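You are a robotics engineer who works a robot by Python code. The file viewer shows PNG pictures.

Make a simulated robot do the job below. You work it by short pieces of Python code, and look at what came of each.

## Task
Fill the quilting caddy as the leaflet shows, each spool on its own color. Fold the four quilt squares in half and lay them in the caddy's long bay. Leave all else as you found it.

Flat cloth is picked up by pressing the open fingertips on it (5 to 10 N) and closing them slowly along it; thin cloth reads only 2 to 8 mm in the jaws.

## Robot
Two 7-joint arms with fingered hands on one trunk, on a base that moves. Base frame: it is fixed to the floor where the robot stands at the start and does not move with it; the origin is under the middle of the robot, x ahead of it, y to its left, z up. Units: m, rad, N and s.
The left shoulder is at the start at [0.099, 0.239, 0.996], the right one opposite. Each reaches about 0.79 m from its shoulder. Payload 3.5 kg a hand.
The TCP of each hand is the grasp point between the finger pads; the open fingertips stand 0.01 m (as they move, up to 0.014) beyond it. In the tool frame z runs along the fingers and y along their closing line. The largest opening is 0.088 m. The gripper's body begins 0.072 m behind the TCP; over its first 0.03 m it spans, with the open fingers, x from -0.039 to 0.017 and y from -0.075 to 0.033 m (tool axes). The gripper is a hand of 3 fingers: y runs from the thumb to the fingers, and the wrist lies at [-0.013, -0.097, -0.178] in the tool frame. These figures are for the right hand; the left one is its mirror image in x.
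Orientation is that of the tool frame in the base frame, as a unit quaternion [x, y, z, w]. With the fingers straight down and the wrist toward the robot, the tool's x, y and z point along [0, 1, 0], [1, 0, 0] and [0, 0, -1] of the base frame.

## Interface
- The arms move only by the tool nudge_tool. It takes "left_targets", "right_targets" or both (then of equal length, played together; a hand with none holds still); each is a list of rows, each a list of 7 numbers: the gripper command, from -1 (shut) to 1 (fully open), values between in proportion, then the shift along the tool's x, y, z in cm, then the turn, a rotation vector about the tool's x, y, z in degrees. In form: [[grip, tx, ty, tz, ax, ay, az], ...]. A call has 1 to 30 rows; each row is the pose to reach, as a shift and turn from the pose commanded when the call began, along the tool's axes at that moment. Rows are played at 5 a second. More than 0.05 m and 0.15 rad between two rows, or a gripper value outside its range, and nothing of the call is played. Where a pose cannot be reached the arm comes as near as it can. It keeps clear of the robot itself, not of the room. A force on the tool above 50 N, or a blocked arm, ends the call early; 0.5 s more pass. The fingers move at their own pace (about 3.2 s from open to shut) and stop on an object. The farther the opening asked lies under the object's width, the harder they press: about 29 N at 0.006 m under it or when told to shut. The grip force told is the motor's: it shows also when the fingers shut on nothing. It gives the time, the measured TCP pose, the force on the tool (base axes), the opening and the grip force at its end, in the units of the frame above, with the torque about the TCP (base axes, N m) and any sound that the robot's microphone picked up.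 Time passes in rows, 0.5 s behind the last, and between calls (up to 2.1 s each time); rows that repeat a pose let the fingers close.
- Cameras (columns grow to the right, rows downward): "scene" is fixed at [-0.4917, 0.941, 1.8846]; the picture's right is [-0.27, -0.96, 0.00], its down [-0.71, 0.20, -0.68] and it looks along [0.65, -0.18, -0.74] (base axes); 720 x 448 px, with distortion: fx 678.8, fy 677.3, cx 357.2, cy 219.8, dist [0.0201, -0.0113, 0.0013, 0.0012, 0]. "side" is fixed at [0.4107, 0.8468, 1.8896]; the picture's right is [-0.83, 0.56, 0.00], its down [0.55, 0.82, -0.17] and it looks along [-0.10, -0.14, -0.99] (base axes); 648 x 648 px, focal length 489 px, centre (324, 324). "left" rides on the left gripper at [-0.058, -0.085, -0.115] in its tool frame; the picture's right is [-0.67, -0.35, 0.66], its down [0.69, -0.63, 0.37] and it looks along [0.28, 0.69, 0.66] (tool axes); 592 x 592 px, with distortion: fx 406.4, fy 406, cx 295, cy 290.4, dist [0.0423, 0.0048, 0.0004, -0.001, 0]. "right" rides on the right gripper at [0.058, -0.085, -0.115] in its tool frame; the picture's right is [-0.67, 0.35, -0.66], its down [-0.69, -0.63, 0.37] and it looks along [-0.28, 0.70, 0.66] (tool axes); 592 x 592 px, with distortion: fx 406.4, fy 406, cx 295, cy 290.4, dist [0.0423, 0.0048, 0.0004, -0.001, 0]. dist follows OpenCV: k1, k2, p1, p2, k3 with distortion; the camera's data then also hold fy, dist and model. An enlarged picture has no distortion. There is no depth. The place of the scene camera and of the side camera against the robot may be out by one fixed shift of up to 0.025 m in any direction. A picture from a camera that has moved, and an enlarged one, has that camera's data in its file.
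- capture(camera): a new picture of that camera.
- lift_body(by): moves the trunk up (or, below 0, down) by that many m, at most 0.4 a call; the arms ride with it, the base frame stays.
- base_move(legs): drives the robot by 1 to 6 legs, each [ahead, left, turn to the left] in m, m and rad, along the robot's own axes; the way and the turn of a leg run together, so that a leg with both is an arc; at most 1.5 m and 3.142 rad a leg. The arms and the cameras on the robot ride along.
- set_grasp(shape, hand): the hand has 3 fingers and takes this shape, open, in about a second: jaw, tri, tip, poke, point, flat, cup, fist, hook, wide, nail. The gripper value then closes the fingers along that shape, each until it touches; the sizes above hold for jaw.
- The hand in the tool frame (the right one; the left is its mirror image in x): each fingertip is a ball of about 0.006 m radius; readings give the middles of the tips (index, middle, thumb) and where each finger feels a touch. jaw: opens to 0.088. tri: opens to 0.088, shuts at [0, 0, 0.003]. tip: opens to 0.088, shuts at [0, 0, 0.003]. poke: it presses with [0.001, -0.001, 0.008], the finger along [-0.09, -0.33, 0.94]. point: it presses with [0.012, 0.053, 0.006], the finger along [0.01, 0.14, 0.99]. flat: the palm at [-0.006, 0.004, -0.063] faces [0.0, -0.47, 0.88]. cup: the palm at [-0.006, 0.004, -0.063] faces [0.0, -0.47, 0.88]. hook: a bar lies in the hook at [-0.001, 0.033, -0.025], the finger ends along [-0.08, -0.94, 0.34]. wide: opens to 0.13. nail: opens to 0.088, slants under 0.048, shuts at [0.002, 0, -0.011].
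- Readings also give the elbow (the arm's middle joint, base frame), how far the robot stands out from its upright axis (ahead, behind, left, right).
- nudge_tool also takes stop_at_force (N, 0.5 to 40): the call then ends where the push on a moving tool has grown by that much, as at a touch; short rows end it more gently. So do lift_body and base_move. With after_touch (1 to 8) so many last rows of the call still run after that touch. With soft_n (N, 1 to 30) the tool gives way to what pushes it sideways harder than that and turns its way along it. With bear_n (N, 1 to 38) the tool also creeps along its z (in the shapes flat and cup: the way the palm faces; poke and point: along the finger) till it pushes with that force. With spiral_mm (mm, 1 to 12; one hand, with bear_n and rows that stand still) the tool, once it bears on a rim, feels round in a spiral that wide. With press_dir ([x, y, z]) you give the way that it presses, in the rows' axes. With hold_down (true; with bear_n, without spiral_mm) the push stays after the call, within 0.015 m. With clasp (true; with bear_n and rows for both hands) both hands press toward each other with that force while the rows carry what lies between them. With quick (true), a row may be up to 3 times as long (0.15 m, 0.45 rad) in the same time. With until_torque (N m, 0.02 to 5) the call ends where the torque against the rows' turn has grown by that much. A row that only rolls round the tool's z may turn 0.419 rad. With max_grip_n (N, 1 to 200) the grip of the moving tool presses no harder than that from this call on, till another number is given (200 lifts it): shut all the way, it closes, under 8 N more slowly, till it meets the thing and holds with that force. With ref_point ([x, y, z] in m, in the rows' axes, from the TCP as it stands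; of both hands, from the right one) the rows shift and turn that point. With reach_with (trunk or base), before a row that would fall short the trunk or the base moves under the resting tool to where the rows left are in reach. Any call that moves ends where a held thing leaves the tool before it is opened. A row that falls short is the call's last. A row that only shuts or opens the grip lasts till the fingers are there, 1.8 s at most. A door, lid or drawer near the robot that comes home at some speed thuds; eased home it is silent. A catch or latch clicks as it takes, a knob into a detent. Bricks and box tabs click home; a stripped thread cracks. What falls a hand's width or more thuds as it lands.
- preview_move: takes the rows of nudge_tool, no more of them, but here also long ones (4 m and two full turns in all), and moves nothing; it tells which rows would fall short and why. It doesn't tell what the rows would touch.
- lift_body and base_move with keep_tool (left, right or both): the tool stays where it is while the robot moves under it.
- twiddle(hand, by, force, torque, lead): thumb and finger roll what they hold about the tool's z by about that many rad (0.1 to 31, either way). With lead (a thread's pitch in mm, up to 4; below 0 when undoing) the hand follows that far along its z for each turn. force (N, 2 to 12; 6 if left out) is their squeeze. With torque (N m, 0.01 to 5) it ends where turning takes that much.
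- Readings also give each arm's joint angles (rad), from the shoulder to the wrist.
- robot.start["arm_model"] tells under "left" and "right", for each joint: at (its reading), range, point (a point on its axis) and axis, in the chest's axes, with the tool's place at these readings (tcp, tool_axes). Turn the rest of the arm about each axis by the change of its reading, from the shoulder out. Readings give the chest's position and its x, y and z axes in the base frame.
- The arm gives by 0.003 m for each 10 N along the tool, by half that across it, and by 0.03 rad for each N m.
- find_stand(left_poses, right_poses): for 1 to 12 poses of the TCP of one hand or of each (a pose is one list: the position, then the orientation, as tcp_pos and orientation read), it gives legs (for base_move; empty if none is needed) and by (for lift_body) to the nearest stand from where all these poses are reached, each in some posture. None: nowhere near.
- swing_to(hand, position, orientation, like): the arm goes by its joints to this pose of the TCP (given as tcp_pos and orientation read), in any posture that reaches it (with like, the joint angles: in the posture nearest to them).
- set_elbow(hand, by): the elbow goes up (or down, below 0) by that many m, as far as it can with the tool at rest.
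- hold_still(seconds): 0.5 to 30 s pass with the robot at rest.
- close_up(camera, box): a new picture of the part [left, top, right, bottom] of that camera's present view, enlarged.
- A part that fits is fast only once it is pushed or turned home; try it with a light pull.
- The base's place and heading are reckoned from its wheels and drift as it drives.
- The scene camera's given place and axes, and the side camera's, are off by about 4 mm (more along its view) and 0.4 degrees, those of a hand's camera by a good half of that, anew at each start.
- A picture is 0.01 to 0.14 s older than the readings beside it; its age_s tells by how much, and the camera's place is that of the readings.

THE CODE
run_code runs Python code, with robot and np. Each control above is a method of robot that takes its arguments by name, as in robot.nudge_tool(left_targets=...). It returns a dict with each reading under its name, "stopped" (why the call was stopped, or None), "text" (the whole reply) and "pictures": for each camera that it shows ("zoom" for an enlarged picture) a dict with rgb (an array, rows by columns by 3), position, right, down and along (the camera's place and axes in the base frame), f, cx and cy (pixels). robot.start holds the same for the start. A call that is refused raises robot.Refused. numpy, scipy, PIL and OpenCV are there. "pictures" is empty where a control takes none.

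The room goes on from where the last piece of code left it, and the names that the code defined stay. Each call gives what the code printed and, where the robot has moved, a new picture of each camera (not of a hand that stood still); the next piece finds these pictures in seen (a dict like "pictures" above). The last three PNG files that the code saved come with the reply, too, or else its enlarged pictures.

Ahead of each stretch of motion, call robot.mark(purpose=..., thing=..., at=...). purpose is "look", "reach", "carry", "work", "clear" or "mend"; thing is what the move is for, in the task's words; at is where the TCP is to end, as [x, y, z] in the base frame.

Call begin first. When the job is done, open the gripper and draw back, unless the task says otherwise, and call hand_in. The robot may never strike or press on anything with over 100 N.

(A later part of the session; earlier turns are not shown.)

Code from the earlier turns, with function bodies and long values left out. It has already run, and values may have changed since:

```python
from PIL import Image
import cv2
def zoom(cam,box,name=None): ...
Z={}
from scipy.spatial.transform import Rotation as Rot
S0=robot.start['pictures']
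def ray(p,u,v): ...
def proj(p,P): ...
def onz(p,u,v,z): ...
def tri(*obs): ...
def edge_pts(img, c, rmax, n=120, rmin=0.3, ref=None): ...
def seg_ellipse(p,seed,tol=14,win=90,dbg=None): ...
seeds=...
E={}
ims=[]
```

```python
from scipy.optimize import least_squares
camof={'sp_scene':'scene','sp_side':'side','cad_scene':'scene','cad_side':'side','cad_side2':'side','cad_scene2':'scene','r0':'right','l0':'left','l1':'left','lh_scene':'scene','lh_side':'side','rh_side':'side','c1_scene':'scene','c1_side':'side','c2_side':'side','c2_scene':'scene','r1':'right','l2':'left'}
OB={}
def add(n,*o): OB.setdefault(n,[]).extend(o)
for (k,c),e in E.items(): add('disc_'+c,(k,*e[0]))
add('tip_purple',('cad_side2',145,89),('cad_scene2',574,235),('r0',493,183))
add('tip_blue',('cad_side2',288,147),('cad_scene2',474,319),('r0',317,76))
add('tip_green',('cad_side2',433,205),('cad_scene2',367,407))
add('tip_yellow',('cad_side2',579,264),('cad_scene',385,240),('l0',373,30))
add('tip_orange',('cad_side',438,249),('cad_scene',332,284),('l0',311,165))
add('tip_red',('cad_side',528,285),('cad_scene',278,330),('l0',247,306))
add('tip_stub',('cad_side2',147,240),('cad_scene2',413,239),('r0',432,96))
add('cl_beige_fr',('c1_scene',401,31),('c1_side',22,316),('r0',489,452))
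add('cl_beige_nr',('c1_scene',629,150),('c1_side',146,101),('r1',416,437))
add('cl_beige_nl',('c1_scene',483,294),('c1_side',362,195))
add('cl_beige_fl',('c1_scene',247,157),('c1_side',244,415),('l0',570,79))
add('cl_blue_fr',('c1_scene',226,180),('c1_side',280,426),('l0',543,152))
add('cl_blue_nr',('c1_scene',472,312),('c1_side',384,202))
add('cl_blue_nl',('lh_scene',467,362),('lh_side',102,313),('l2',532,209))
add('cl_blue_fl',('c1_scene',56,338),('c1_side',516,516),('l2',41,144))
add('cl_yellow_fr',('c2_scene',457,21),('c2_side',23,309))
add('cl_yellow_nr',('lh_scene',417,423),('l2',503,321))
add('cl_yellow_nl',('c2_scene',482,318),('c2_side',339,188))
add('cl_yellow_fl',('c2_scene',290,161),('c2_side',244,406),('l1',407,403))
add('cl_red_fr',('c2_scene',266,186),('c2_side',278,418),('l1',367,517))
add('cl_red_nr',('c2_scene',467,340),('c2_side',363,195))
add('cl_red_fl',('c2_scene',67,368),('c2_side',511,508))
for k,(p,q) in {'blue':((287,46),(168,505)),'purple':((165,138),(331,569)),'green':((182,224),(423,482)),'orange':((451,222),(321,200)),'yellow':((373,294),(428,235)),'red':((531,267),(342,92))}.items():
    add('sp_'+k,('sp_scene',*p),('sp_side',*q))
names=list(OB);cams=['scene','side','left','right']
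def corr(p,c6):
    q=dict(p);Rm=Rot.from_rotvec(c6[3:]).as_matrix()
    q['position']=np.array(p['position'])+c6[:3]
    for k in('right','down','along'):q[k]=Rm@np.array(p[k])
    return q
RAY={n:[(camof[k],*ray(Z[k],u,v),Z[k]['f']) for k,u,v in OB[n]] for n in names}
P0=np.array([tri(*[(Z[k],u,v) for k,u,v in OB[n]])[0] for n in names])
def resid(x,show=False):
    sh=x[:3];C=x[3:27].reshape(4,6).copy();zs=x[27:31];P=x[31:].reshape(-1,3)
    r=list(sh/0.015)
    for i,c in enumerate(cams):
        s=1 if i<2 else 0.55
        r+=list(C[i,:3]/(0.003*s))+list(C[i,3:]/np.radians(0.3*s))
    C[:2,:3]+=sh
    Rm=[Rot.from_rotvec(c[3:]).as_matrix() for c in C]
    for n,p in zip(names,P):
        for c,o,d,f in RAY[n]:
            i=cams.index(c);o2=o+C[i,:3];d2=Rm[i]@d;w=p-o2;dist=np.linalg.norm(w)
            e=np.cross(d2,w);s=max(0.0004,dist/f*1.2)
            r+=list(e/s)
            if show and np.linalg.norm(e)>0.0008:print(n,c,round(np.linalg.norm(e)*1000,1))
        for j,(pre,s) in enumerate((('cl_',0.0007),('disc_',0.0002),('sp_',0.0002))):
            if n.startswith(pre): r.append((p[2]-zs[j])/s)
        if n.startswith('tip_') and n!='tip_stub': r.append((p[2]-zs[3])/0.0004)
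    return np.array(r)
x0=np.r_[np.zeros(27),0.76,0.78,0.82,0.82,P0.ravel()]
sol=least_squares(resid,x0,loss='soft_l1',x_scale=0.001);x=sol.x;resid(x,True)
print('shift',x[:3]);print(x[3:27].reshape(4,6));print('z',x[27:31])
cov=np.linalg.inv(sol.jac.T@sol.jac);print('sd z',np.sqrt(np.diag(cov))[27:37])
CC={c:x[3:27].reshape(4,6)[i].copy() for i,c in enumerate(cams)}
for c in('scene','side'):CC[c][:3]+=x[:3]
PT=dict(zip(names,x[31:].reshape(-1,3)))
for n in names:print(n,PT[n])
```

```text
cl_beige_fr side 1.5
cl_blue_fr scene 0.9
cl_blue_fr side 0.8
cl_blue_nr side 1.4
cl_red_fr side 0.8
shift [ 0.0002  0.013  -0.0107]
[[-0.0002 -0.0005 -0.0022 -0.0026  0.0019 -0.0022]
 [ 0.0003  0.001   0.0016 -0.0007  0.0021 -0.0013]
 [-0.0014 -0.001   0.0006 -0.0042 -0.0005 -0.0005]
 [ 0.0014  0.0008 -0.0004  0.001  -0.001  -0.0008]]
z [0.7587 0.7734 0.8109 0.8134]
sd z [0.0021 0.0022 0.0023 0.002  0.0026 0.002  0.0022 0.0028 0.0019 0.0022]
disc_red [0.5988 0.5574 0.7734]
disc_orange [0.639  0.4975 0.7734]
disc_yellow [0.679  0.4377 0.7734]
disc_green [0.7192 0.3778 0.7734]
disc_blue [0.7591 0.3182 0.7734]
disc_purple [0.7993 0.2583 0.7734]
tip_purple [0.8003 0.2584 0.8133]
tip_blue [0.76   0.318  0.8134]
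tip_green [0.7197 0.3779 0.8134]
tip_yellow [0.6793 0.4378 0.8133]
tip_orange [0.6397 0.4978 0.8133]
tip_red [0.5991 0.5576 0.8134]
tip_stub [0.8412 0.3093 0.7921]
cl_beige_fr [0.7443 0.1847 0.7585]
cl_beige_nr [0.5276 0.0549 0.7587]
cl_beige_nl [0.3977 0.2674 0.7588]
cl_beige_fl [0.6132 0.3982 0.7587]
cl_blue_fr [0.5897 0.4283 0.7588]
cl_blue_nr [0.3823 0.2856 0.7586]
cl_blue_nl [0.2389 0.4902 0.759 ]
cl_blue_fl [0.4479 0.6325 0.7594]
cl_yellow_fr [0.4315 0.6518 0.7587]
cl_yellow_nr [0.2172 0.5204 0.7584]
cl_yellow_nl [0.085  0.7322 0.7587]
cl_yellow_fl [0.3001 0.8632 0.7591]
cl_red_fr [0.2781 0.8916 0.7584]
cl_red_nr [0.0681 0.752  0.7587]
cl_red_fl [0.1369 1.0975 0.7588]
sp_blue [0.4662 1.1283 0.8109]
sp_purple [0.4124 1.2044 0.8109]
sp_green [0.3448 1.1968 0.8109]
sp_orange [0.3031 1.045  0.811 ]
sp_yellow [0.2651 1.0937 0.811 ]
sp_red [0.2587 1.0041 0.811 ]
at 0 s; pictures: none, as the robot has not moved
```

```python
def cz(k): return corr(Z[k],CC[camof[k]])
def fix(p,cam): return corr(p,CC[cam])
d=PT['disc_red']-PT['disc_purple'];Lv=d/np.linalg.norm(d);Lv[2]=0;Av=np.array([Lv[1],-Lv[0],0]);HD=np.arctan2(Av[1],Av[0]);print(HD)
RT=np.stack([Av,Lv,[0,0,1.]],1)
def T(p): return np.array(p)@RT   # base -> table
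def B(p): return np.array(p)@RT.T
for n in names:print(n,T(PT[n]))
def tt(*o):
    P,e=tri(*[(cz(k),u,v) for k,u,v in o]);return T(P),e
side=fix(S0['side'],'side');scene=fix(S0['scene'],'scene')
print('table corners',[T(onz(side,u,v,0.757)) for u,v in[(89,149),(536,320),(447,585)]])
Z['leaf_scene']=zoom('scene',[155,65,385,315]);camof['leaf_scene']='scene'
Z['leaf_side']=zoom('side',[140,345,400,520]);camof['leaf_side']='side'
print('leaf TR',tt(('leaf_scene',450,20),('leaf_side',17,291)))
print('leaf TL',tt(('leaf_scene',168,213),('leaf_side',588,517)))
print('leaf BL',tt(('leaf_scene',306,443),('leaf_side',615,293)))
print('leaf BR',tt(('leaf_scene',545,236),('leaf_side',187,127)))
print('leaf back foot',T(onz(cz('leaf_scene'),191,358,0.757)))
print('thimble',tt(('leaf_scene',421,367),('leaf_side',471,197)))
print('tin',tt(('sp_scene',319,199),('sp_side',333,361)))
for n,p,q in [('wax a',(455,320),(414,124)),('wax b',(468,331),(419,122)),('wax c',(396,366),(481,179)),('wax d',(410,380),(490,154))]: print(n,tt(('sp_scene',*p),('sp_side',*q)))
def ortho(p,z,a0,a1,l0,l1,res=0.001):
    aa=np.arange(a1,a0,-res);ll=np.arange(l1,l0,-res);Lg,Ag=np.meshgrid(ll,aa)
    P=B(np.stack([Ag.ravel(),Lg.ravel(),np.full(Ag.size,z)],1))
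    Q=P-p['position'];c=np.stack([Q@p['right'],Q@p['down'],Q@p['along']],1);x=c[:,0]/c[:,2];y=c[:,1]/c[:,2]
    if 'dist' in p:
        k1,k2,p1,p2,k3=p['dist'];r2=x*x+y*y;g=1+k1*r2+k2*r2*r2
        x,y=x*g+2*p1*x*y+p2*(r2+2*x*x),y*g+p1*(r2+2*y*y)+2*p2*x*y
    u=p['f']*x+p['cx'];v=p.get('fy',p['f'])*y+p['cy'];u[c[:,2]<=0]=-10
    return cv2.remap(p['rgb'],u.reshape(Ag.shape).astype(np.float32),v.reshape(Ag.shape).astype(np.float32),cv2.INTER_CUBIC)
def grid(img,a1,l1,res,step=0.05):
    img=img.copy();h,w=img.shape[:2]
    for a in np.arange(np.floor(a1/step)*step,a1-h*res,-step):
        y=int(round((a1-a)/res));cv2.line(img,(0,y),(8,y),(255,0,255),1);cv2.putText(img,'%.3f'%a,(10,y+4),0,0.35,(255,0,255),1)
        for l in np.arange(np.floor(l1/step)*step,l1-w*res,-step):
            xx=int(round((l1-l)/res));cv2.drawMarker(img,(xx,y),(255,0,255),cv2.MARKER_CROSS,5)
    for l in np.arange(np.floor(l1/step)*step,l1-w*res,-step):
        xx=int(round((l1-l)/res));cv2.putText(img,'%.3f'%l,(xx-18,12),0,0.35,(255,0,255),1)
    return img
Image.fromarray(grid(ortho(side,0.758,0.0,1.15,-0.4,1.0,0.001),1.15,1.0,0.001,0.1)).save('o.png')
```

```text
0.5904392910158349
disc_red [0.8078 0.1296 0.7734]
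disc_orange [0.8078 0.0576 0.7734]
disc_yellow [ 0.8077 -0.0144  0.7734]
disc_green [ 0.8078 -0.0865  0.7734]
disc_blue [ 0.8077 -0.1583  0.7734]
disc_purple [ 0.8078 -0.2304  0.7734]
tip_purple [ 0.8087 -0.2309  0.8133]
tip_blue [ 0.8084 -0.1589  0.8134]
tip_green [ 0.8083 -0.0867  0.8134]
tip_yellow [ 0.808  -0.0145  0.8133]
tip_orange [0.8086 0.0574 0.8133]
tip_red [0.8081 0.1297 0.8134]
tip_stub [ 0.871  -0.2114  0.7921]
cl_beige_fr [ 0.7211 -0.2609  0.7585]
cl_beige_nr [ 0.4688 -0.2481  0.7587]
cl_beige_nl [0.4793 0.0007 0.7588]
cl_beige_fl [ 0.7311 -0.0106  0.7587]
cl_blue_fr [0.7283 0.0275 0.7588]
cl_blue_nr [0.4766 0.0244 0.7586]
cl_blue_nl [0.4714 0.2742 0.759 ]
cl_blue_fl [0.7242 0.276  0.7594]
cl_yellow_fr [0.7213 0.3012 0.7587]
cl_yellow_nr [0.4701 0.3114 0.7584]
cl_yellow_nl [0.4782 0.5609 0.7587]
cl_yellow_fl [0.7299 0.55   0.7591]
cl_red_fr [0.7274 0.5858 0.7584]
cl_red_nr [0.4752 0.5868 0.7587]
cl_red_fl [0.7247 0.8354 0.7588]
sp_blue [1.0154 0.6777 0.8109]
sp_purple [1.0131 0.7709 0.8109]
sp_green [0.9527 0.8022 0.8109]
sp_orange [0.8336 0.6993 0.811 ]
sp_yellow [0.8292 0.761  0.811 ]
sp_red [0.7739 0.69   0.811 ]
table corners [array([ 0.448 , -0.2914,  0.757 ]), array([0.4458, 0.8709, 0.757 ]), array([1.0662, 0.8695, 0.757 ])]
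leaf TR (array([0.9502, 0.2083, 1.0187]), [0.0016, 0.0016])
leaf TL (array([0.9422, 0.6295, 1.0221]), [0.0005, 0.0005])
leaf BL (array([0.791 , 0.6275, 0.7646]), [0.0002, 0.0002])
leaf BR (array([0.7974, 0.2076, 0.7577]), [0.0001, 0.0001])
leaf back foot [0.9859 0.6293 0.757 ]
thimble (array([0.7604, 0.4757, 0.7773]), [0.0003, 0.0003])
tin (array([0.9123, 0.7367, 0.8026]), [0.0003, 0.0003])
wax a (array([0.778 , 0.7379, 0.8089]), [0.0047, 0.0047])
wax b (array([0.7734, 0.7386, 0.8025]), [0.001, 0.001])
wax c (array([0.7889, 0.7807, 0.8008]), [0.0006, 0.0006])
wax d (array([0.7746, 0.7812, 0.802 ]), [0.0002, 0.0002])
at 0 s; pictures: o.png
```

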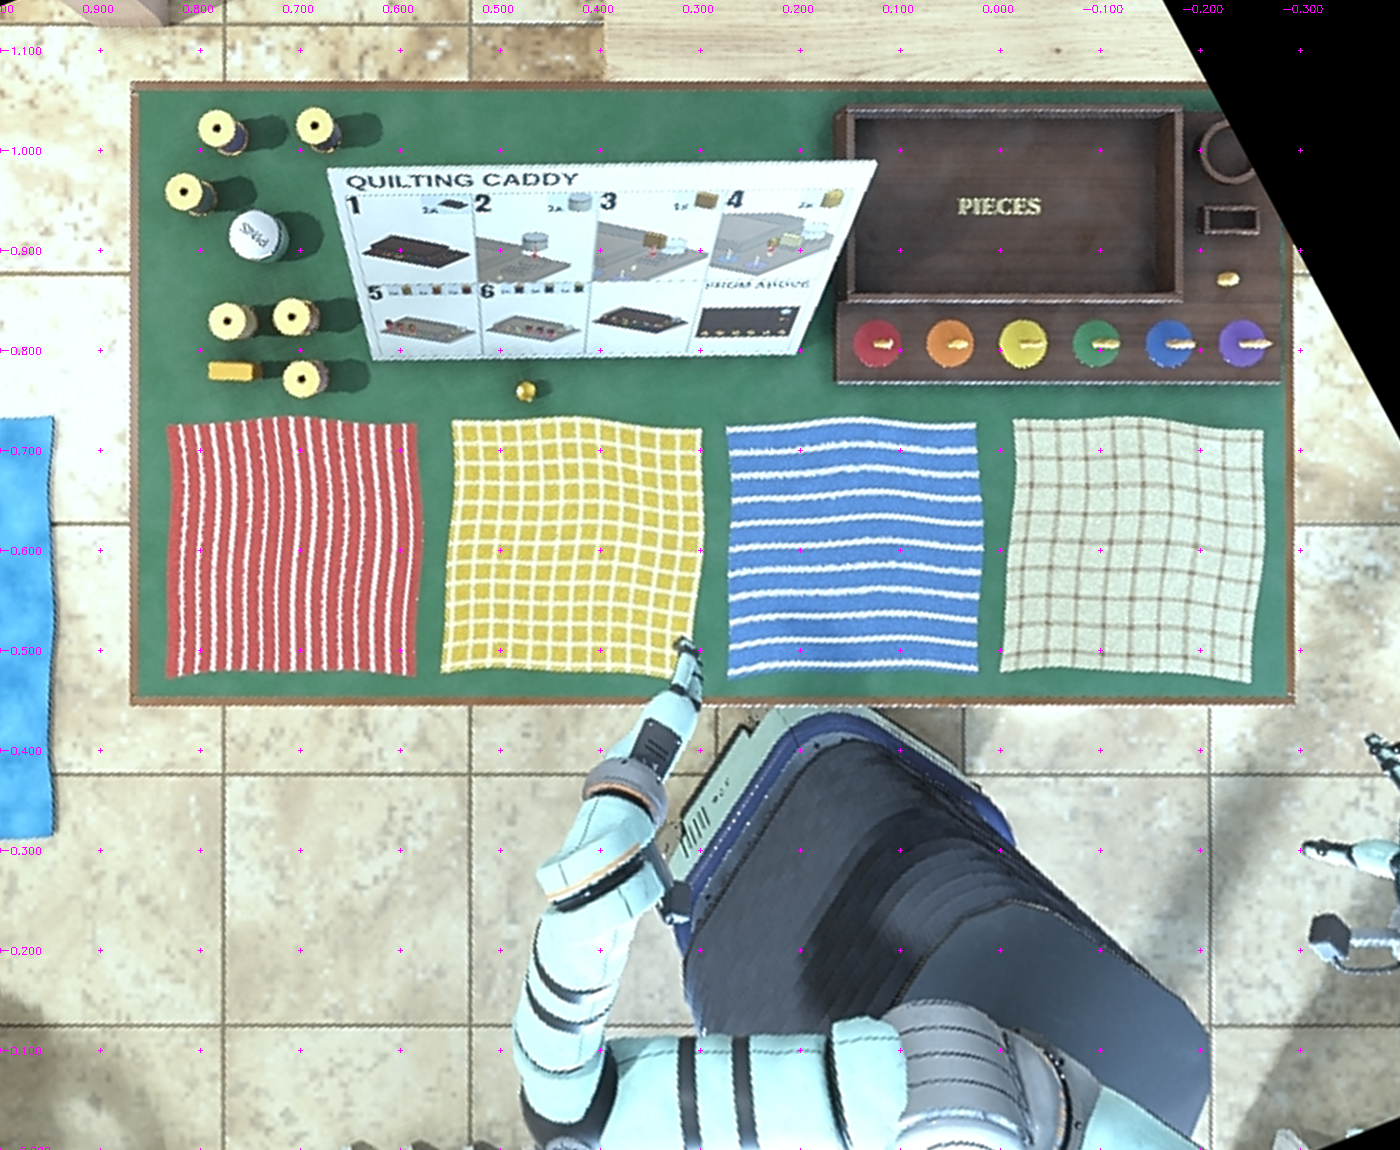

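```python
Z['body_side']=zoom('side',[160,0,400,240]);camof['body_side']='side'
Z['body_scene']=zoom('scene',[420,170,720,448]);camof['body_scene']='scene'
AM=robot.start['arm_model']
def fk_chest(h,q,full=False):
    m=AM[h];R=np.eye(3);t=np.zeros(3);pts=[];axs=[]
    for i in range(7):
        p=np.array(m['point'][i]);a=np.array(m['axis'][i]);a=a/np.linalg.norm(a)
        pts.append(R@p+t);axs.append(R@a)
        th=q[i]-m['at'][i];K=np.array([[0,-a[2],a[1]],[a[2],0,-a[0]],[-a[1],a[0],0]])
        Ri=np.eye(3)+np.sin(th)*K+(1-np.cos(th))*K@K
        t=R@(p-Ri@p)+t;R=R@Ri
    P=R@np.array(m['tcp'])+t;Rt=R@np.array(m['tool_axes']).T
    return (P,Rt,np.array(pts),np.array(axs)) if full else (P,Rt)
for h in('left','right'):
    P,Rt,pts,axs=fk_chest(h,robot.start[h+'_joint angles'],True)
    Rc=np.array(robot.start['chest axes']).T;pc=np.array(robot.start['chest position'])
    print(h,Rc@P+pc);print(pts@Rc.T+pc);print('in tool',(pts-P)@Rt)
    print('len',np.linalg.norm(np.diff(pts,axis=0),axis=1))
def Rdown(yaw,tilt=0,roll=0):
    # fingers down, tool y toward heading yaw (base); tilt>0 leans the fingers forward
    y=np.array([np.cos(yaw),np.sin(yaw),0]);z=np.array([0,0,-1.]);x=np.cross(y,z)
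    return np.stack([x,y,z],1)@Rot.from_rotvec([-tilt,0,0]).as_matrix()@Rot.from_rotvec([0,roll,0]).as_matrix()
print(Rdown(0,0.3))
def pose(p,R): return list(map(float,p))+list(map(float,Rot.from_matrix(R).as_quat()))
r=robot.find_stand(left_poses=[pose(B([0.912,0.737,0.79]),Rdown(HD))]);print(r['text'])
r=robot.find_stand(right_poses=[pose(B([1.0,-0.21,0.81]),Rdown(HD))]);print(r['text'])
```

```text
left [0.2064 0.5702 0.8932]
[[ 0.1096  0.1731  0.9874]
 [ 0.0988  0.2389  0.9965]
 [ 0.0334  0.2965  0.9725]
 [-0.1044  0.4527  0.929 ]
 [-0.0439  0.512   0.9739]
 [ 0.1093  0.5821  1.071 ]
 [ 0.1425  0.5823  1.0271]]
in tool [[-0.3966 -0.0974 -0.0959]
 [-0.3307 -0.1081 -0.1047]
 [-0.2731 -0.1734 -0.0806]
 [-0.1168 -0.311  -0.0366]
 [-0.0574 -0.2503 -0.0812]
 [ 0.0127 -0.0968 -0.1778]
 [ 0.0127 -0.0637 -0.1339]]
len [0.0673 0.0904 0.2128 0.0959 0.1945 0.055 ]
right [0.4673 0.0892 0.981 ]
[[ 0.1097 -0.173   0.9874]
 [ 0.1314 -0.2295  1.017 ]
 [ 0.2009 -0.2314  1.0746]
 [ 0.366  -0.2072  1.2067]
 [ 0.3824 -0.1127  1.2032]
 [ 0.3699  0.0761  1.1586]
 [ 0.4031  0.0762  1.1147]]
in tool [[-0.2619 -0.3579 -0.008 ]
 [-0.3183 -0.3361 -0.0376]
 [-0.3202 -0.2665 -0.0951]
 [-0.2958 -0.101  -0.2266]
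 [-0.2014 -0.0844 -0.2228]
 [-0.0127 -0.0969 -0.1779]
 [-0.0126 -0.0638 -0.1339]]
len [0.0673 0.0903 0.2128 0.096  0.1944 0.055 ]
[[ 0.      0.9553  0.2955]
 [ 1.      0.      0.    ]
 [ 0.      0.2955 -0.9553]]
legs: [[0.075, 0.375, 0.0]]
by: 0.0
legs: [[0.3, 0.225, 0.0], [0.0, 0.0, 0.524]]
by: 0.0
at 0 s; pictures: scene, side, 027_zoom.png, 028_zoom.png
```

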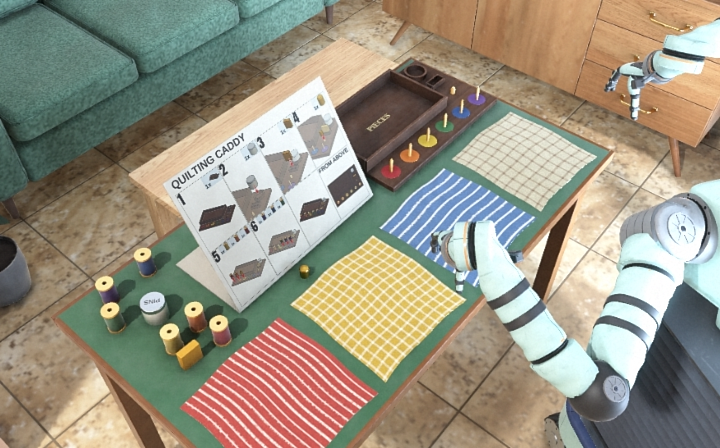

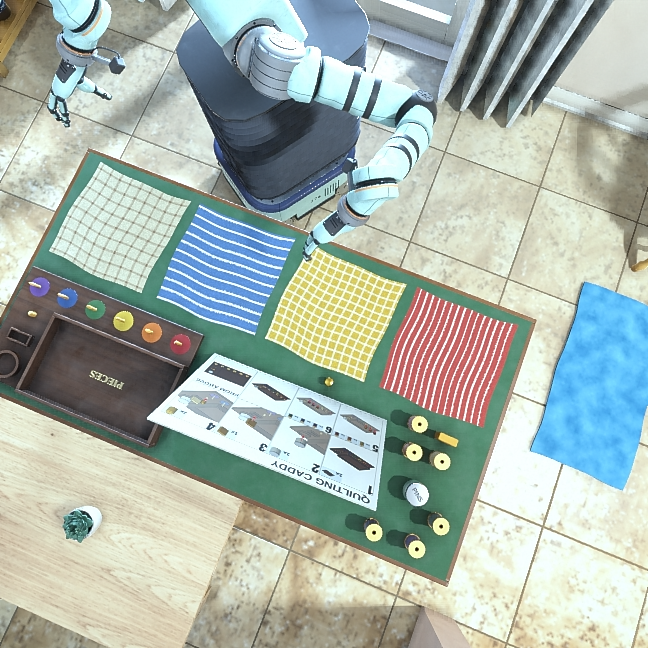

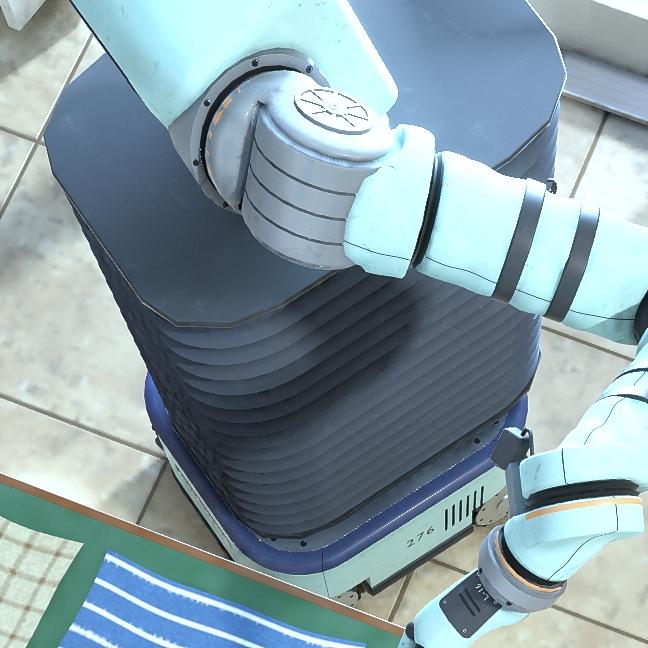

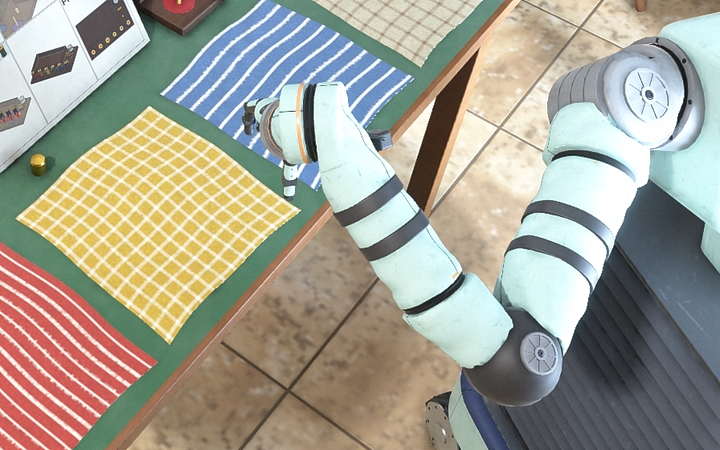

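```python
p=cz('body_side')
for z in(0.5,0.55,0.6,0.65,0.7,0.75):
    print(z,[onz(p,u,v,z)[:2].round(3).tolist() for u,v in[(78,74),(50,108),(45,135),(52,168),(143,303),(177,325),(232,325),(296,298),(505,163),(555,115),(566,75),(552,32)]])
ps=cz('body_scene')
for z in(0.5,0.55,0.6,0.65,0.7,0.75):
    print(z,[onz(ps,u,v,z)[:2].round(3).tolist() for u,v in[(617,243),(670,315),(719,385)]])
for z in(0.1,0.2,0.25,0.3):
    print(z,[onz(p,u,v,z)[:2].round(3).tolist() for u,v in[(146,400),(156,432),(240,556),(280,577),(325,572),(505,445),(528,410)]])
print('legs',T(onz(scene,540,300,0.0)),T(onz(scene,570,212,0.68)))
Z['leg']=zoom('scene',[40,300,240,448]);Z['leg2']=zoom('scene',[480,140,640,310])
```

```text
0.5 [[0.09, -0.376], [0.141, -0.355], [0.164, -0.328], [0.18, -0.286], [0.184, -0.08], [0.167, -0.034], [0.115, 0.001], [0.036, 0.014], [-0.262, 0.006], [-0.346, -0.013], [-0.388, -0.049], [-0.408, -0.106]]
0.55 [[0.101, -0.331], [0.151, -0.311], [0.173, -0.285], [0.189, -0.245], [0.192, -0.046], [0.176, -0.002], [0.126, 0.032], [0.049, 0.044], [-0.237, 0.037], [-0.319, 0.019], [-0.359, -0.016], [-0.378, -0.071]]
0.6 [[0.113, -0.286], [0.161, -0.267], [0.182, -0.242], [0.197, -0.203], [0.201, -0.011], [0.184, 0.03], [0.136, 0.063], [0.063, 0.075], [-0.213, 0.068], [-0.292, 0.05], [-0.33, 0.017], [-0.348, -0.036]]
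0.65 [[0.125, -0.241], [0.17, -0.223], [0.191, -0.199], [0.205, -0.162], [0.209, 0.023], [0.193, 0.063], [0.147, 0.094], [0.077, 0.106], [-0.188, 0.099], [-0.264, 0.082], [-0.301, 0.05], [-0.319, -0.001]]
0.7 [[0.136, -0.196], [0.18, -0.179], [0.2, -0.156], [0.214, -0.12], [0.217, 0.057], [0.202, 0.095], [0.158, 0.126], [0.09, 0.136], [-0.164, 0.13], [-0.237, 0.114], [-0.272, 0.083], [-0.289, 0.034]]
0.75 [[0.148, -0.152], [0.19, -0.135], [0.209, -0.113], [0.222, -0.079], [0.225, 0.091], [0.211, 0.128], [0.168, 0.157], [0.104, 0.167], [-0.14, 0.161], [-0.209, 0.145], [-0.243, 0.116], [-0.259, 0.069]]
0.5 [[0.197, -0.011], [0.07, -0.015], [-0.041, -0.015]]
0.55 [[0.172, 0.024], [0.05, 0.021], [-0.058, 0.021]]
0.6 [[0.147, 0.059], [0.029, 0.056], [-0.074, 0.056]]
0.65 [[0.122, 0.094], [0.009, 0.091], [-0.091, 0.091]]
0.7 [[0.097, 0.13], [-0.012, 0.126], [-0.107, 0.127]]
0.75 [[0.072, 0.165], [-0.032, 0.162], [-0.123, 0.162]]
0.1 [[0.197, -0.218], [0.212, -0.167], [0.215, 0.062], [0.185, 0.121], [0.128, 0.151], [-0.196, 0.135], [-0.255, 0.109]]
0.2 [[0.209, -0.157], [0.223, -0.109], [0.226, 0.107], [0.197, 0.162], [0.143, 0.19], [-0.161, 0.176], [-0.217, 0.151]]
0.25 [[0.215, -0.127], [0.229, -0.08], [0.231, 0.129], [0.204, 0.183], [0.151, 0.21], [-0.144, 0.196], [-0.198, 0.172]]
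0.3 [[0.221, -0.097], [0.234, -0.052], [0.237, 0.152], [0.21, 0.204], [0.159, 0.23], [-0.127, 0.216], [-0.18, 0.193]]
legs [ 0.5185 -0.3612  0.    ] [ 0.4513 -0.1172  0.68  ]
at 0 s; pictures: 032_zoom.png, 033_zoom.png
```

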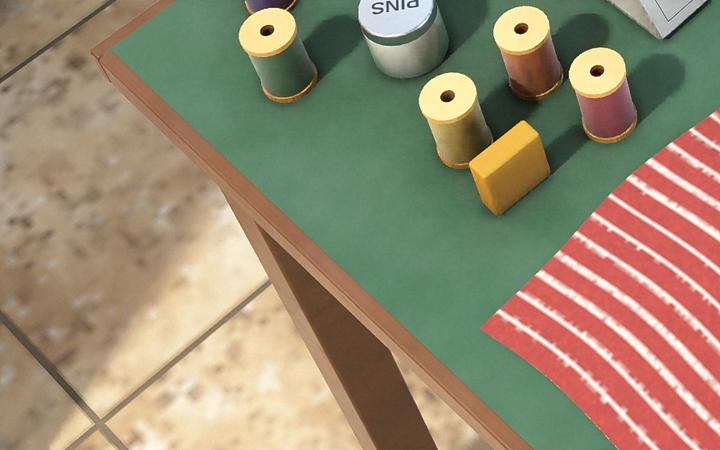

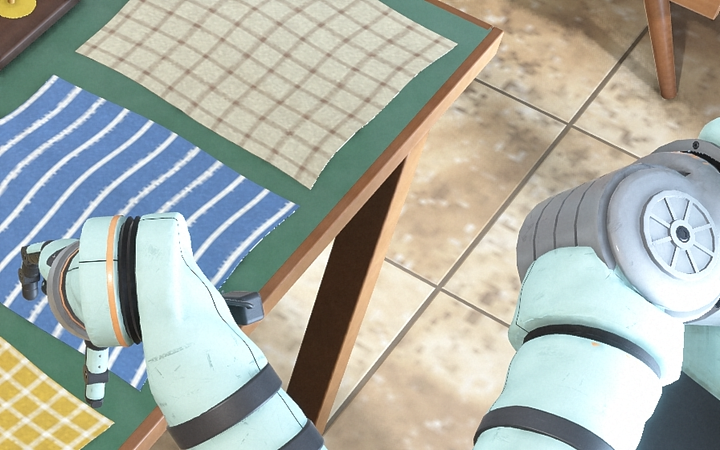

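```python
def zz(k,cam,box): Z[k]=zoom(cam,box);camof[k]=cam;return cz(k)
zz('wax_side','side',[395,405,475,485]);zz('wax_scene','scene',[130,285,250,375]);zz('seat_side','side',[0,295,90,385])
```

```text
at 0 s; pictures: 034_zoom.png, 035_zoom.png, 036_zoom.png
```

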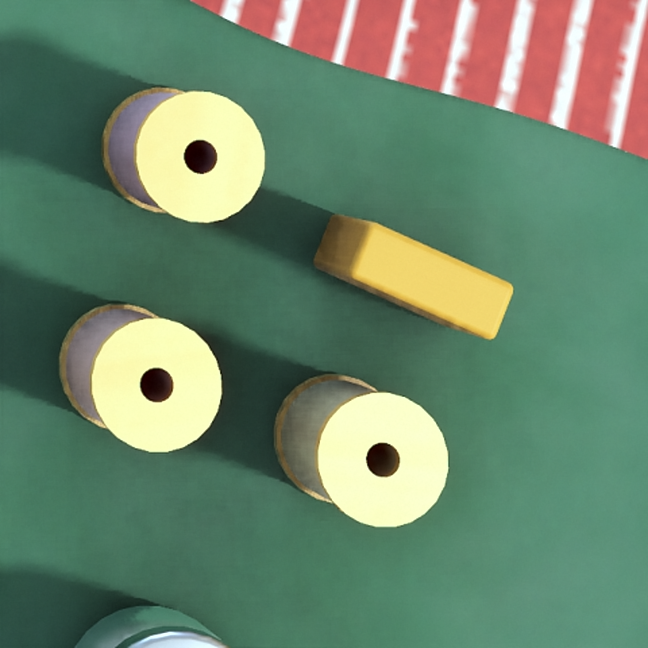

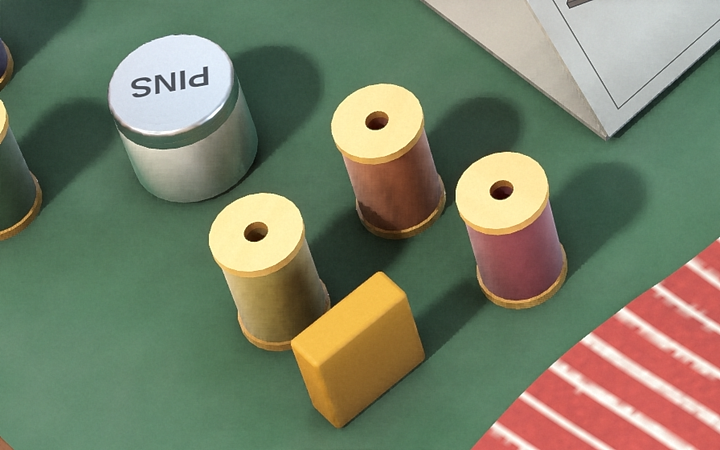

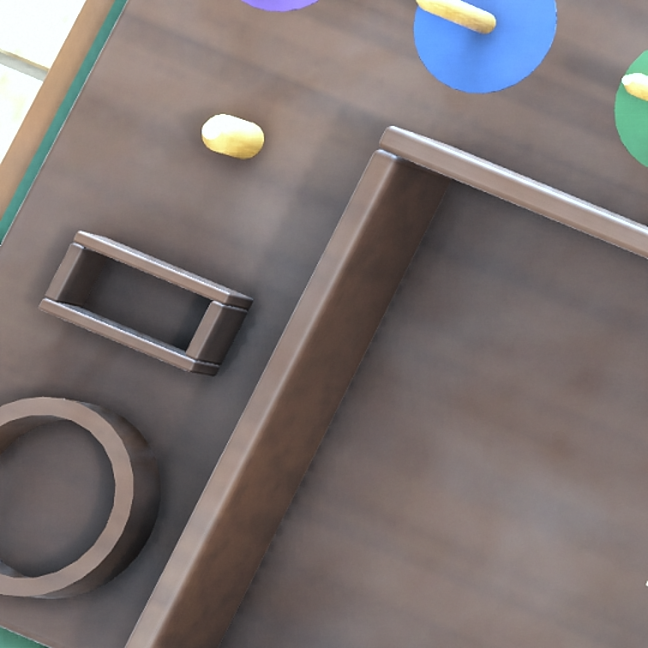

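```python
zz('th_side','side',[300,352,360,412]);zz('th_scene','scene',[265,245,345,295]);zz('tin_side','side',[355,470,455,570])
```

```text
at 0 s; pictures: 037_zoom.png, 038_zoom.png, 039_zoom.png
```

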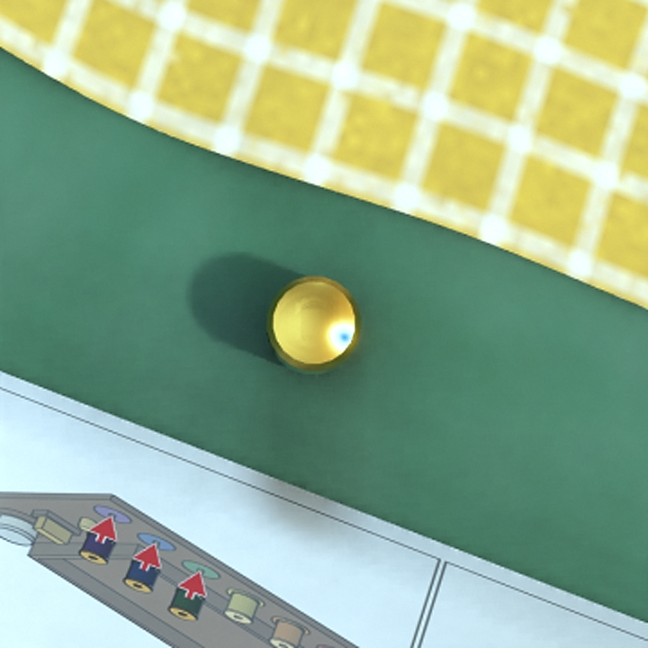

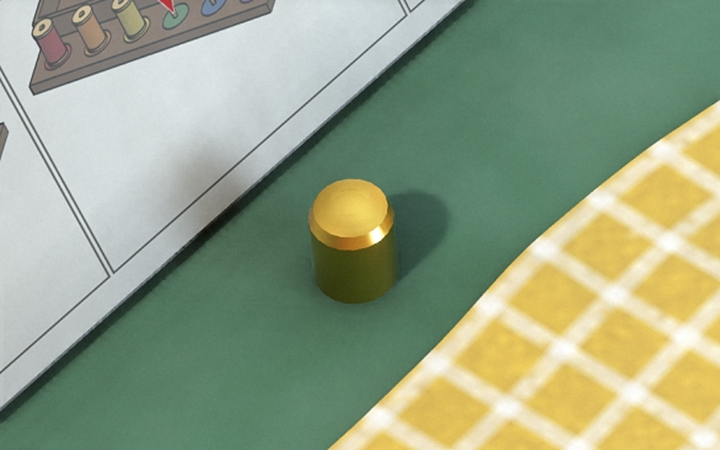

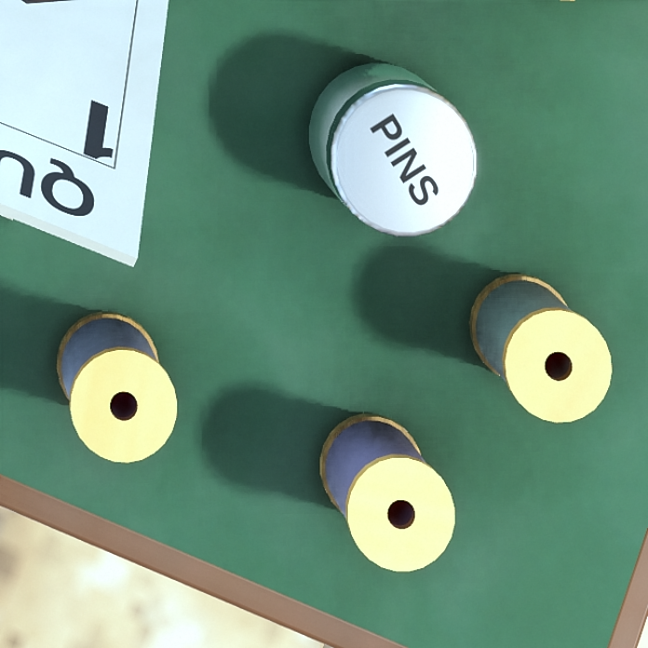

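```python
def oz(k,u,v,z): return T(onz(cz(k),u,v,z))
def circ(P):
    P=np.array(P)[:,:2];A_=np.c_[2*P,np.ones(len(P))];s=np.linalg.lstsq(A_,(P**2).sum(1),rcond=None)[0]
    r=np.sqrt(s[2]+s[0]**2+s[1]**2);return s[:2].round(4),round(2*r,4),round(float(np.std(np.linalg.norm(P-s[:2],axis=1))),4)
print('spool top',circ([oz('wax_side',u,v,0.811) for u,v in[(136,157),(265,157),(200,91),(200,222)]]),'hole',circ([oz('wax_side',u,v,0.811) for u,v in[(184,157),(217,157),(200,140),(200,174)]]))
for z in(0.755,0.757,0.759):print('spool bottom',z,oz('wax_scene',523,308,z),circ([oz('wax_scene',u,v,z) for u,v in[(478,280),(495,302),(523,308),(555,293),(567,266)]]))
print('wax',[oz('wax_side',u,v,0.802) for u,v in[(372,221),(516,284),(494,341),(350,279)]])
print('wax scene top',[oz('wax_scene',u,v,0.802) for u,v in[(383,271),(406,293),(314,367),(290,344)]])
print('wax scene bottom',[oz('wax_scene',u,v,0.757) for u,v in[(426,356),(339,429)]])
print('tin lid',circ([oz('tin_side',u,v,0.801) for u,v in[(328,160),(477,160),(403,83),(403,237)]]))
print('tin lid scene',circ([oz('wax_scene',u,v,0.801) for u,v in[(108,97),(234,75),(175,35),(168,137)]]), 'bottom',circ([oz('wax_scene',u,v,0.757) for u,v in[(137,178),(160,197),(195,202),(235,186),(258,147)]]))
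print('thimble top',tt(('th_side',314,322),('th_scene',350,208)),circ([oz('th_side',u,v,0.778) for u,v in[(267,324),(362,324),(314,276),(314,371)]]),circ([oz('th_scene',u,v,0.757) for u,v in[(315,277),(332,297),(356,303),(383,294),(397,272)]]))
print('slot outer',[tt(('seat_side',*p),('cad_scene2',*q)) for p,q in[((76,234),(361,177)),((40,306),(313,155)),((229,296),(284,233)),((193,368),(234,210))]])
for z in(0.787,):
  print('slot inner side',[oz('seat_side',u,v,z) for u,v in[(86,250),(212,301),(186,351),(59,300)]])
  print('slot outer side',[oz('seat_side',u,v,z) for u,v in[(78,231),(231,294),(193,368),(39,307)]])
  print('ring in side',circ([oz('seat_side',u,v,z) for u,v in[(45,416),(88,432),(114,478),(104,535),(62,572),(20,577),(0,429)]]),'out',circ([oz('seat_side',u,v,z) for u,v in[(45,397),(100,417),(133,470),(122,545),(70,589),(20,596),(0,406)]]))
  print('ring in scene',circ([oz('cad_scene2',u,v,z) for u,v in[(111,135),(170,98),(231,131),(172,168),(130,160),(212,158)]]),'out',circ([oz('cad_scene2',u,v,z) for u,v in[(97,135),(170,90),(244,131),(172,177)]]))
print('stub base',oz('cad_scene2',410,273,0.7734),'width',np.linalg.norm(oz('cad_scene2',395,270,0.777)-oz('cad_scene2',426,270,0.777)),'tip w',np.linalg.norm(oz('cad_scene2',405,240,0.792)-oz('cad_scene2',421,240,0.792)))
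print('peg width',np.linalg.norm(oz('cad_scene2',457,380,0.785)-oz('cad_scene2',474,380,0.785)))
print('bay top corners',[tt(('cad_side',*p),('cad_scene',*q)) for p,q in[((161,197),(437,148)),((46,430),(277,69)),((560,358),(205,337))]])
print('bay inner floor',oz('cad_side',183,219,0.7734),oz('cad_side',88,428,0.7734),oz('cad_scene',275,99,0.7734))
print('bay top inner',[oz('cad_side',u,v,0.808) for u,v in[(168,212),(62,428),(541,362),(442,586)]])
```

```text
spool top (array([0.7741, 0.6902]), np.float64(0.0341), 0.0) hole (array([0.7742, 0.6903]), np.float64(0.0088), 0.0)
spool bottom 0.755 [0.7622 0.7008 0.755 ] (array([0.775 , 0.6894]), np.float64(0.034), 0.0002)
spool bottom 0.757 [0.7611 0.7014 0.757 ] (array([0.7738, 0.6901]), np.float64(0.0339), 0.0002)
spool bottom 0.759 [0.7599 0.7021 0.759 ] (array([0.7726, 0.6907]), np.float64(0.0339), 0.0002)
wax [array([0.7725, 0.7401, 0.802 ]), array([0.7736, 0.7811, 0.802 ]), array([0.7897, 0.7805, 0.802 ]), array([0.7889, 0.7397, 0.802 ])]
wax scene top [array([0.7863, 0.7388, 0.802 ]), array([0.7727, 0.7396, 0.802 ]), array([0.7742, 0.7815, 0.802 ]), array([0.7882, 0.7809, 0.802 ])]
wax scene bottom [array([0.7732, 0.7392, 0.757 ]), array([0.7741, 0.7805, 0.757 ])]
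tin lid (array([0.9127, 0.7368]), np.float64(0.0484), 0.0001)
tin lid scene (array([0.9131, 0.7365]), np.float64(0.0479), 0.0002) bottom (array([0.9125, 0.7364]), np.float64(0.0482), 0.0003)
thimble top (array([0.7608, 0.476 , 0.7797]), [0.0001, 0.0001]) (array([0.7609, 0.4761]), np.float64(0.0197), 0.0) (array([0.7607, 0.4761]), np.float64(0.019), 0.0001)
slot outer [(array([ 0.9167, -0.2402,  0.7854]), [0.0003, 0.0003]), (array([ 0.9413, -0.24  ,  0.7852]), [0.0003, 0.0003]), (array([ 0.9161, -0.1842,  0.7886]), [0.0002, 0.0002]), (array([ 0.9406, -0.1834,  0.789 ]), [0.0001, 0.0001])]
slot inner side [array([ 0.9201, -0.2335,  0.787 ]), array([ 0.9197, -0.1892,  0.787 ]), array([ 0.9368, -0.1893,  0.787 ]), array([ 0.9373, -0.2338,  0.787 ])]
slot outer side [array([ 0.9157, -0.2387,  0.787 ]), array([ 0.9155, -0.1847,  0.787 ]), array([ 0.9408, -0.1848,  0.787 ]), array([ 0.9416, -0.2386,  0.787 ])]
ring in side (array([ 0.9951, -0.2113]), np.float64(0.0503), 0.0004) out (array([ 0.9951, -0.2114]), np.float64(0.0626), 0.0006)
ring in scene (array([ 0.9952, -0.2116]), np.float64(0.0507), 0.0006) out (array([ 0.9948, -0.2118]), np.float64(0.0624), 0.0)
stub base [ 0.8715 -0.2137  0.7734] width 0.01277418226782755 tip w 0.00655271707759144
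peg width 0.006765971278262699
bay top corners [(array([ 0.8502, -0.1501,  0.8097]), [0.0008, 0.0008]), (array([ 1.0329, -0.1515,  0.8074]), [0.0014, 0.0014]), (array([0.8477, 0.1731, 0.8123]), [0.0004, 0.0004])]
bay inner floor [ 0.8597 -0.149   0.7734] [ 1.0274 -0.1421  0.7734] [ 1.0333 -0.1534  0.7734]
bay top inner [array([ 0.8579, -0.1419,  0.808 ]), array([ 1.0279, -0.1399,  0.808 ]), array([0.8558, 0.1605, 0.808 ]), array([1.0262, 0.1621, 0.808 ])]
at 0 s; pictures: none, as the robot has not moved
```

```python
ST=dict(robot.start)
def cur(h): return np.array(ST[h+'_tcp_pos']),Rot.from_quat(ST[h+'_orientation']).as_matrix()
def row(p0,R0,p,R,g): return [float(g)]+list(map(float,(R0.T@(np.array(p)-p0))*100))+list(map(float,np.degrees(Rot.from_matrix(R0.T@R).as_rotvec())))
p0,R0=cur('left')
for X in(0.72,0.76,0.80,0.84,0.88):
    r=robot.preview_move(left_targets=[row(p0,R0,[0.5,0.35,0.88],Rdown(0),1),row(p0,R0,[X,0.25,0.80],Rdown(0),1)])
    print(X,r['text'])
    print(robot.find_stand(left_poses=[pose([X,0.25,0.80],Rdown(0))])['text'])
print(r.keys())
```

```text
0.72 every row is in reach
left fingertips at the last pose, as now bent (base frame): [[0.768, 0.244, 0.8], [0.769, 0.258, 0.799], [0.669, 0.249, 0.801]]
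legs: [[0.075, 0.0, 0.0]]
by: 0.0
0.76 every row is in reach
left fingertips at the last pose, as now bent (base frame): [[0.808, 0.244, 0.8], [0.809, 0.258, 0.799], [0.709, 0.249, 0.801]]
legs: [[0.15, 0.0, 0.0]]
by: 0.0
0.8 every row is in reach
left fingertips at the last pose, as now bent (base frame): [[0.848, 0.244, 0.8], [0.849, 0.258, 0.799], [0.749, 0.249, 0.801]]
legs: [[0.15, 0.0, 0.0]]
by: 0.0
0.84 left hand would fall short: row 2 (row 2: the arm is stretched; short by 0.019 m and 0.0 rad; the last pose is in reach with the trunk moved by -0.05 m; with reach_with the robot looks for a place from which the rows are in reach)
left fingertips at the last pose, as now bent (base frame): [[0.888, 0.244, 0.8], [0.889, 0.258, 0.799], [0.789, 0.249, 0.801]]
legs: [[0.225, 0.0, 0.0]]
by: 0.0
0.88 left hand would fall short: row 2 (row 2: the arm is stretched; short by 0.061 m and 0.0 rad; no clear posture reaches the last pose from here; it does with the base 0.1 m ahead and 0.0 to the left; with reach_with the robot looks for a place from which the rows are in reach)
left fingertips at the last pose, as now bent (base frame): [[0.928, 0.244, 0.8], [0.929, 0.258, 0.799], [0.829, 0.249, 0.801]]
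legs: [[0.225, 0.0, 0.0]]
by: 0.0
dict_keys(['stopped', 'text', 'left hand would fall short', 'left fingertips at the last pose, as now bent (base frame)', 'pictures'])
at 0 s; pictures: scene, side
```

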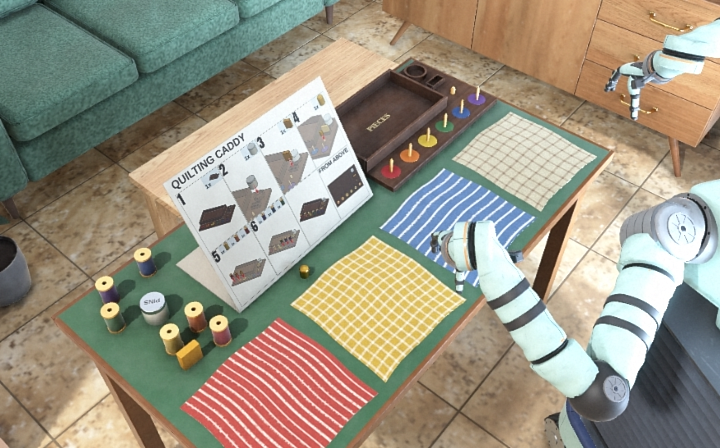

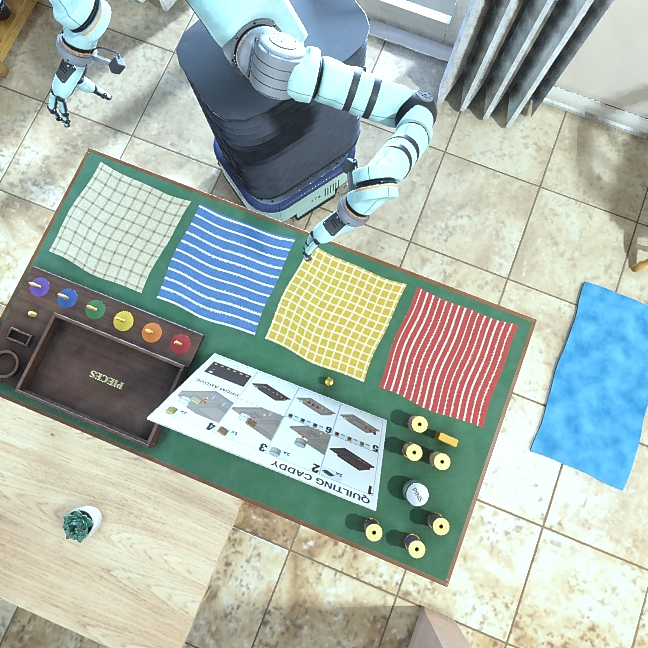

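```python
for n,(u,v) in {'wall base L':(372,37),'wall base R':(440,62),'curtain1':(447,102),'curtain2':(465,115),'curtain3':(505,127),'wall':(560,112),'wall2':(646,140),'mat':(583,282),'chair':(640,262)}.items():
    print(n,T(onz(side,u,v,0.0)).round(3))
print('right leg floor',T(onz(scene,540,300,0.1)))
zz('back','side',[340,0,648,300])
r=robot.close_up(camera='right',box=[0,400,200,592])
print('leg tri',[T(onz(fix(S0['right'],'right'),u,v,z)).round(3) for u,v in[(0,472),(60,447)] for z in(0.7,0.65,0.6,0.55)])
```

```text
wall base L [-0.735  0.088  0.   ]
wall base R [-0.731  0.403 -0.   ]
curtain1 [-0.563  0.494  0.   ]
curtain2 [-0.535  0.585  0.   ]
curtain3 [-0.545  0.759 -0.   ]
wall [-0.698  0.953  0.   ]
wall2 [-0.709  1.324  0.   ]
mat [-0.023  1.257  0.   ]
chair [-0.187  1.444  0.   ]
right leg floor [ 0.4973 -0.285   0.1   ]
leg tri [array([ 0.43 , -0.148,  0.7  ]), array([ 0.434, -0.155,  0.65 ]), array([ 0.437, -0.163,  0.6  ]), array([ 0.44, -0.17,  0.55]), array([ 0.446, -0.184,  0.7  ]), array([ 0.451, -0.196,  0.65 ]), array([ 0.456, -0.208,  0.6  ]), array([ 0.461, -0.22 ,  0.55 ])]
at 0 s; pictures: 051_zoom.png, 052_zoom.png
```

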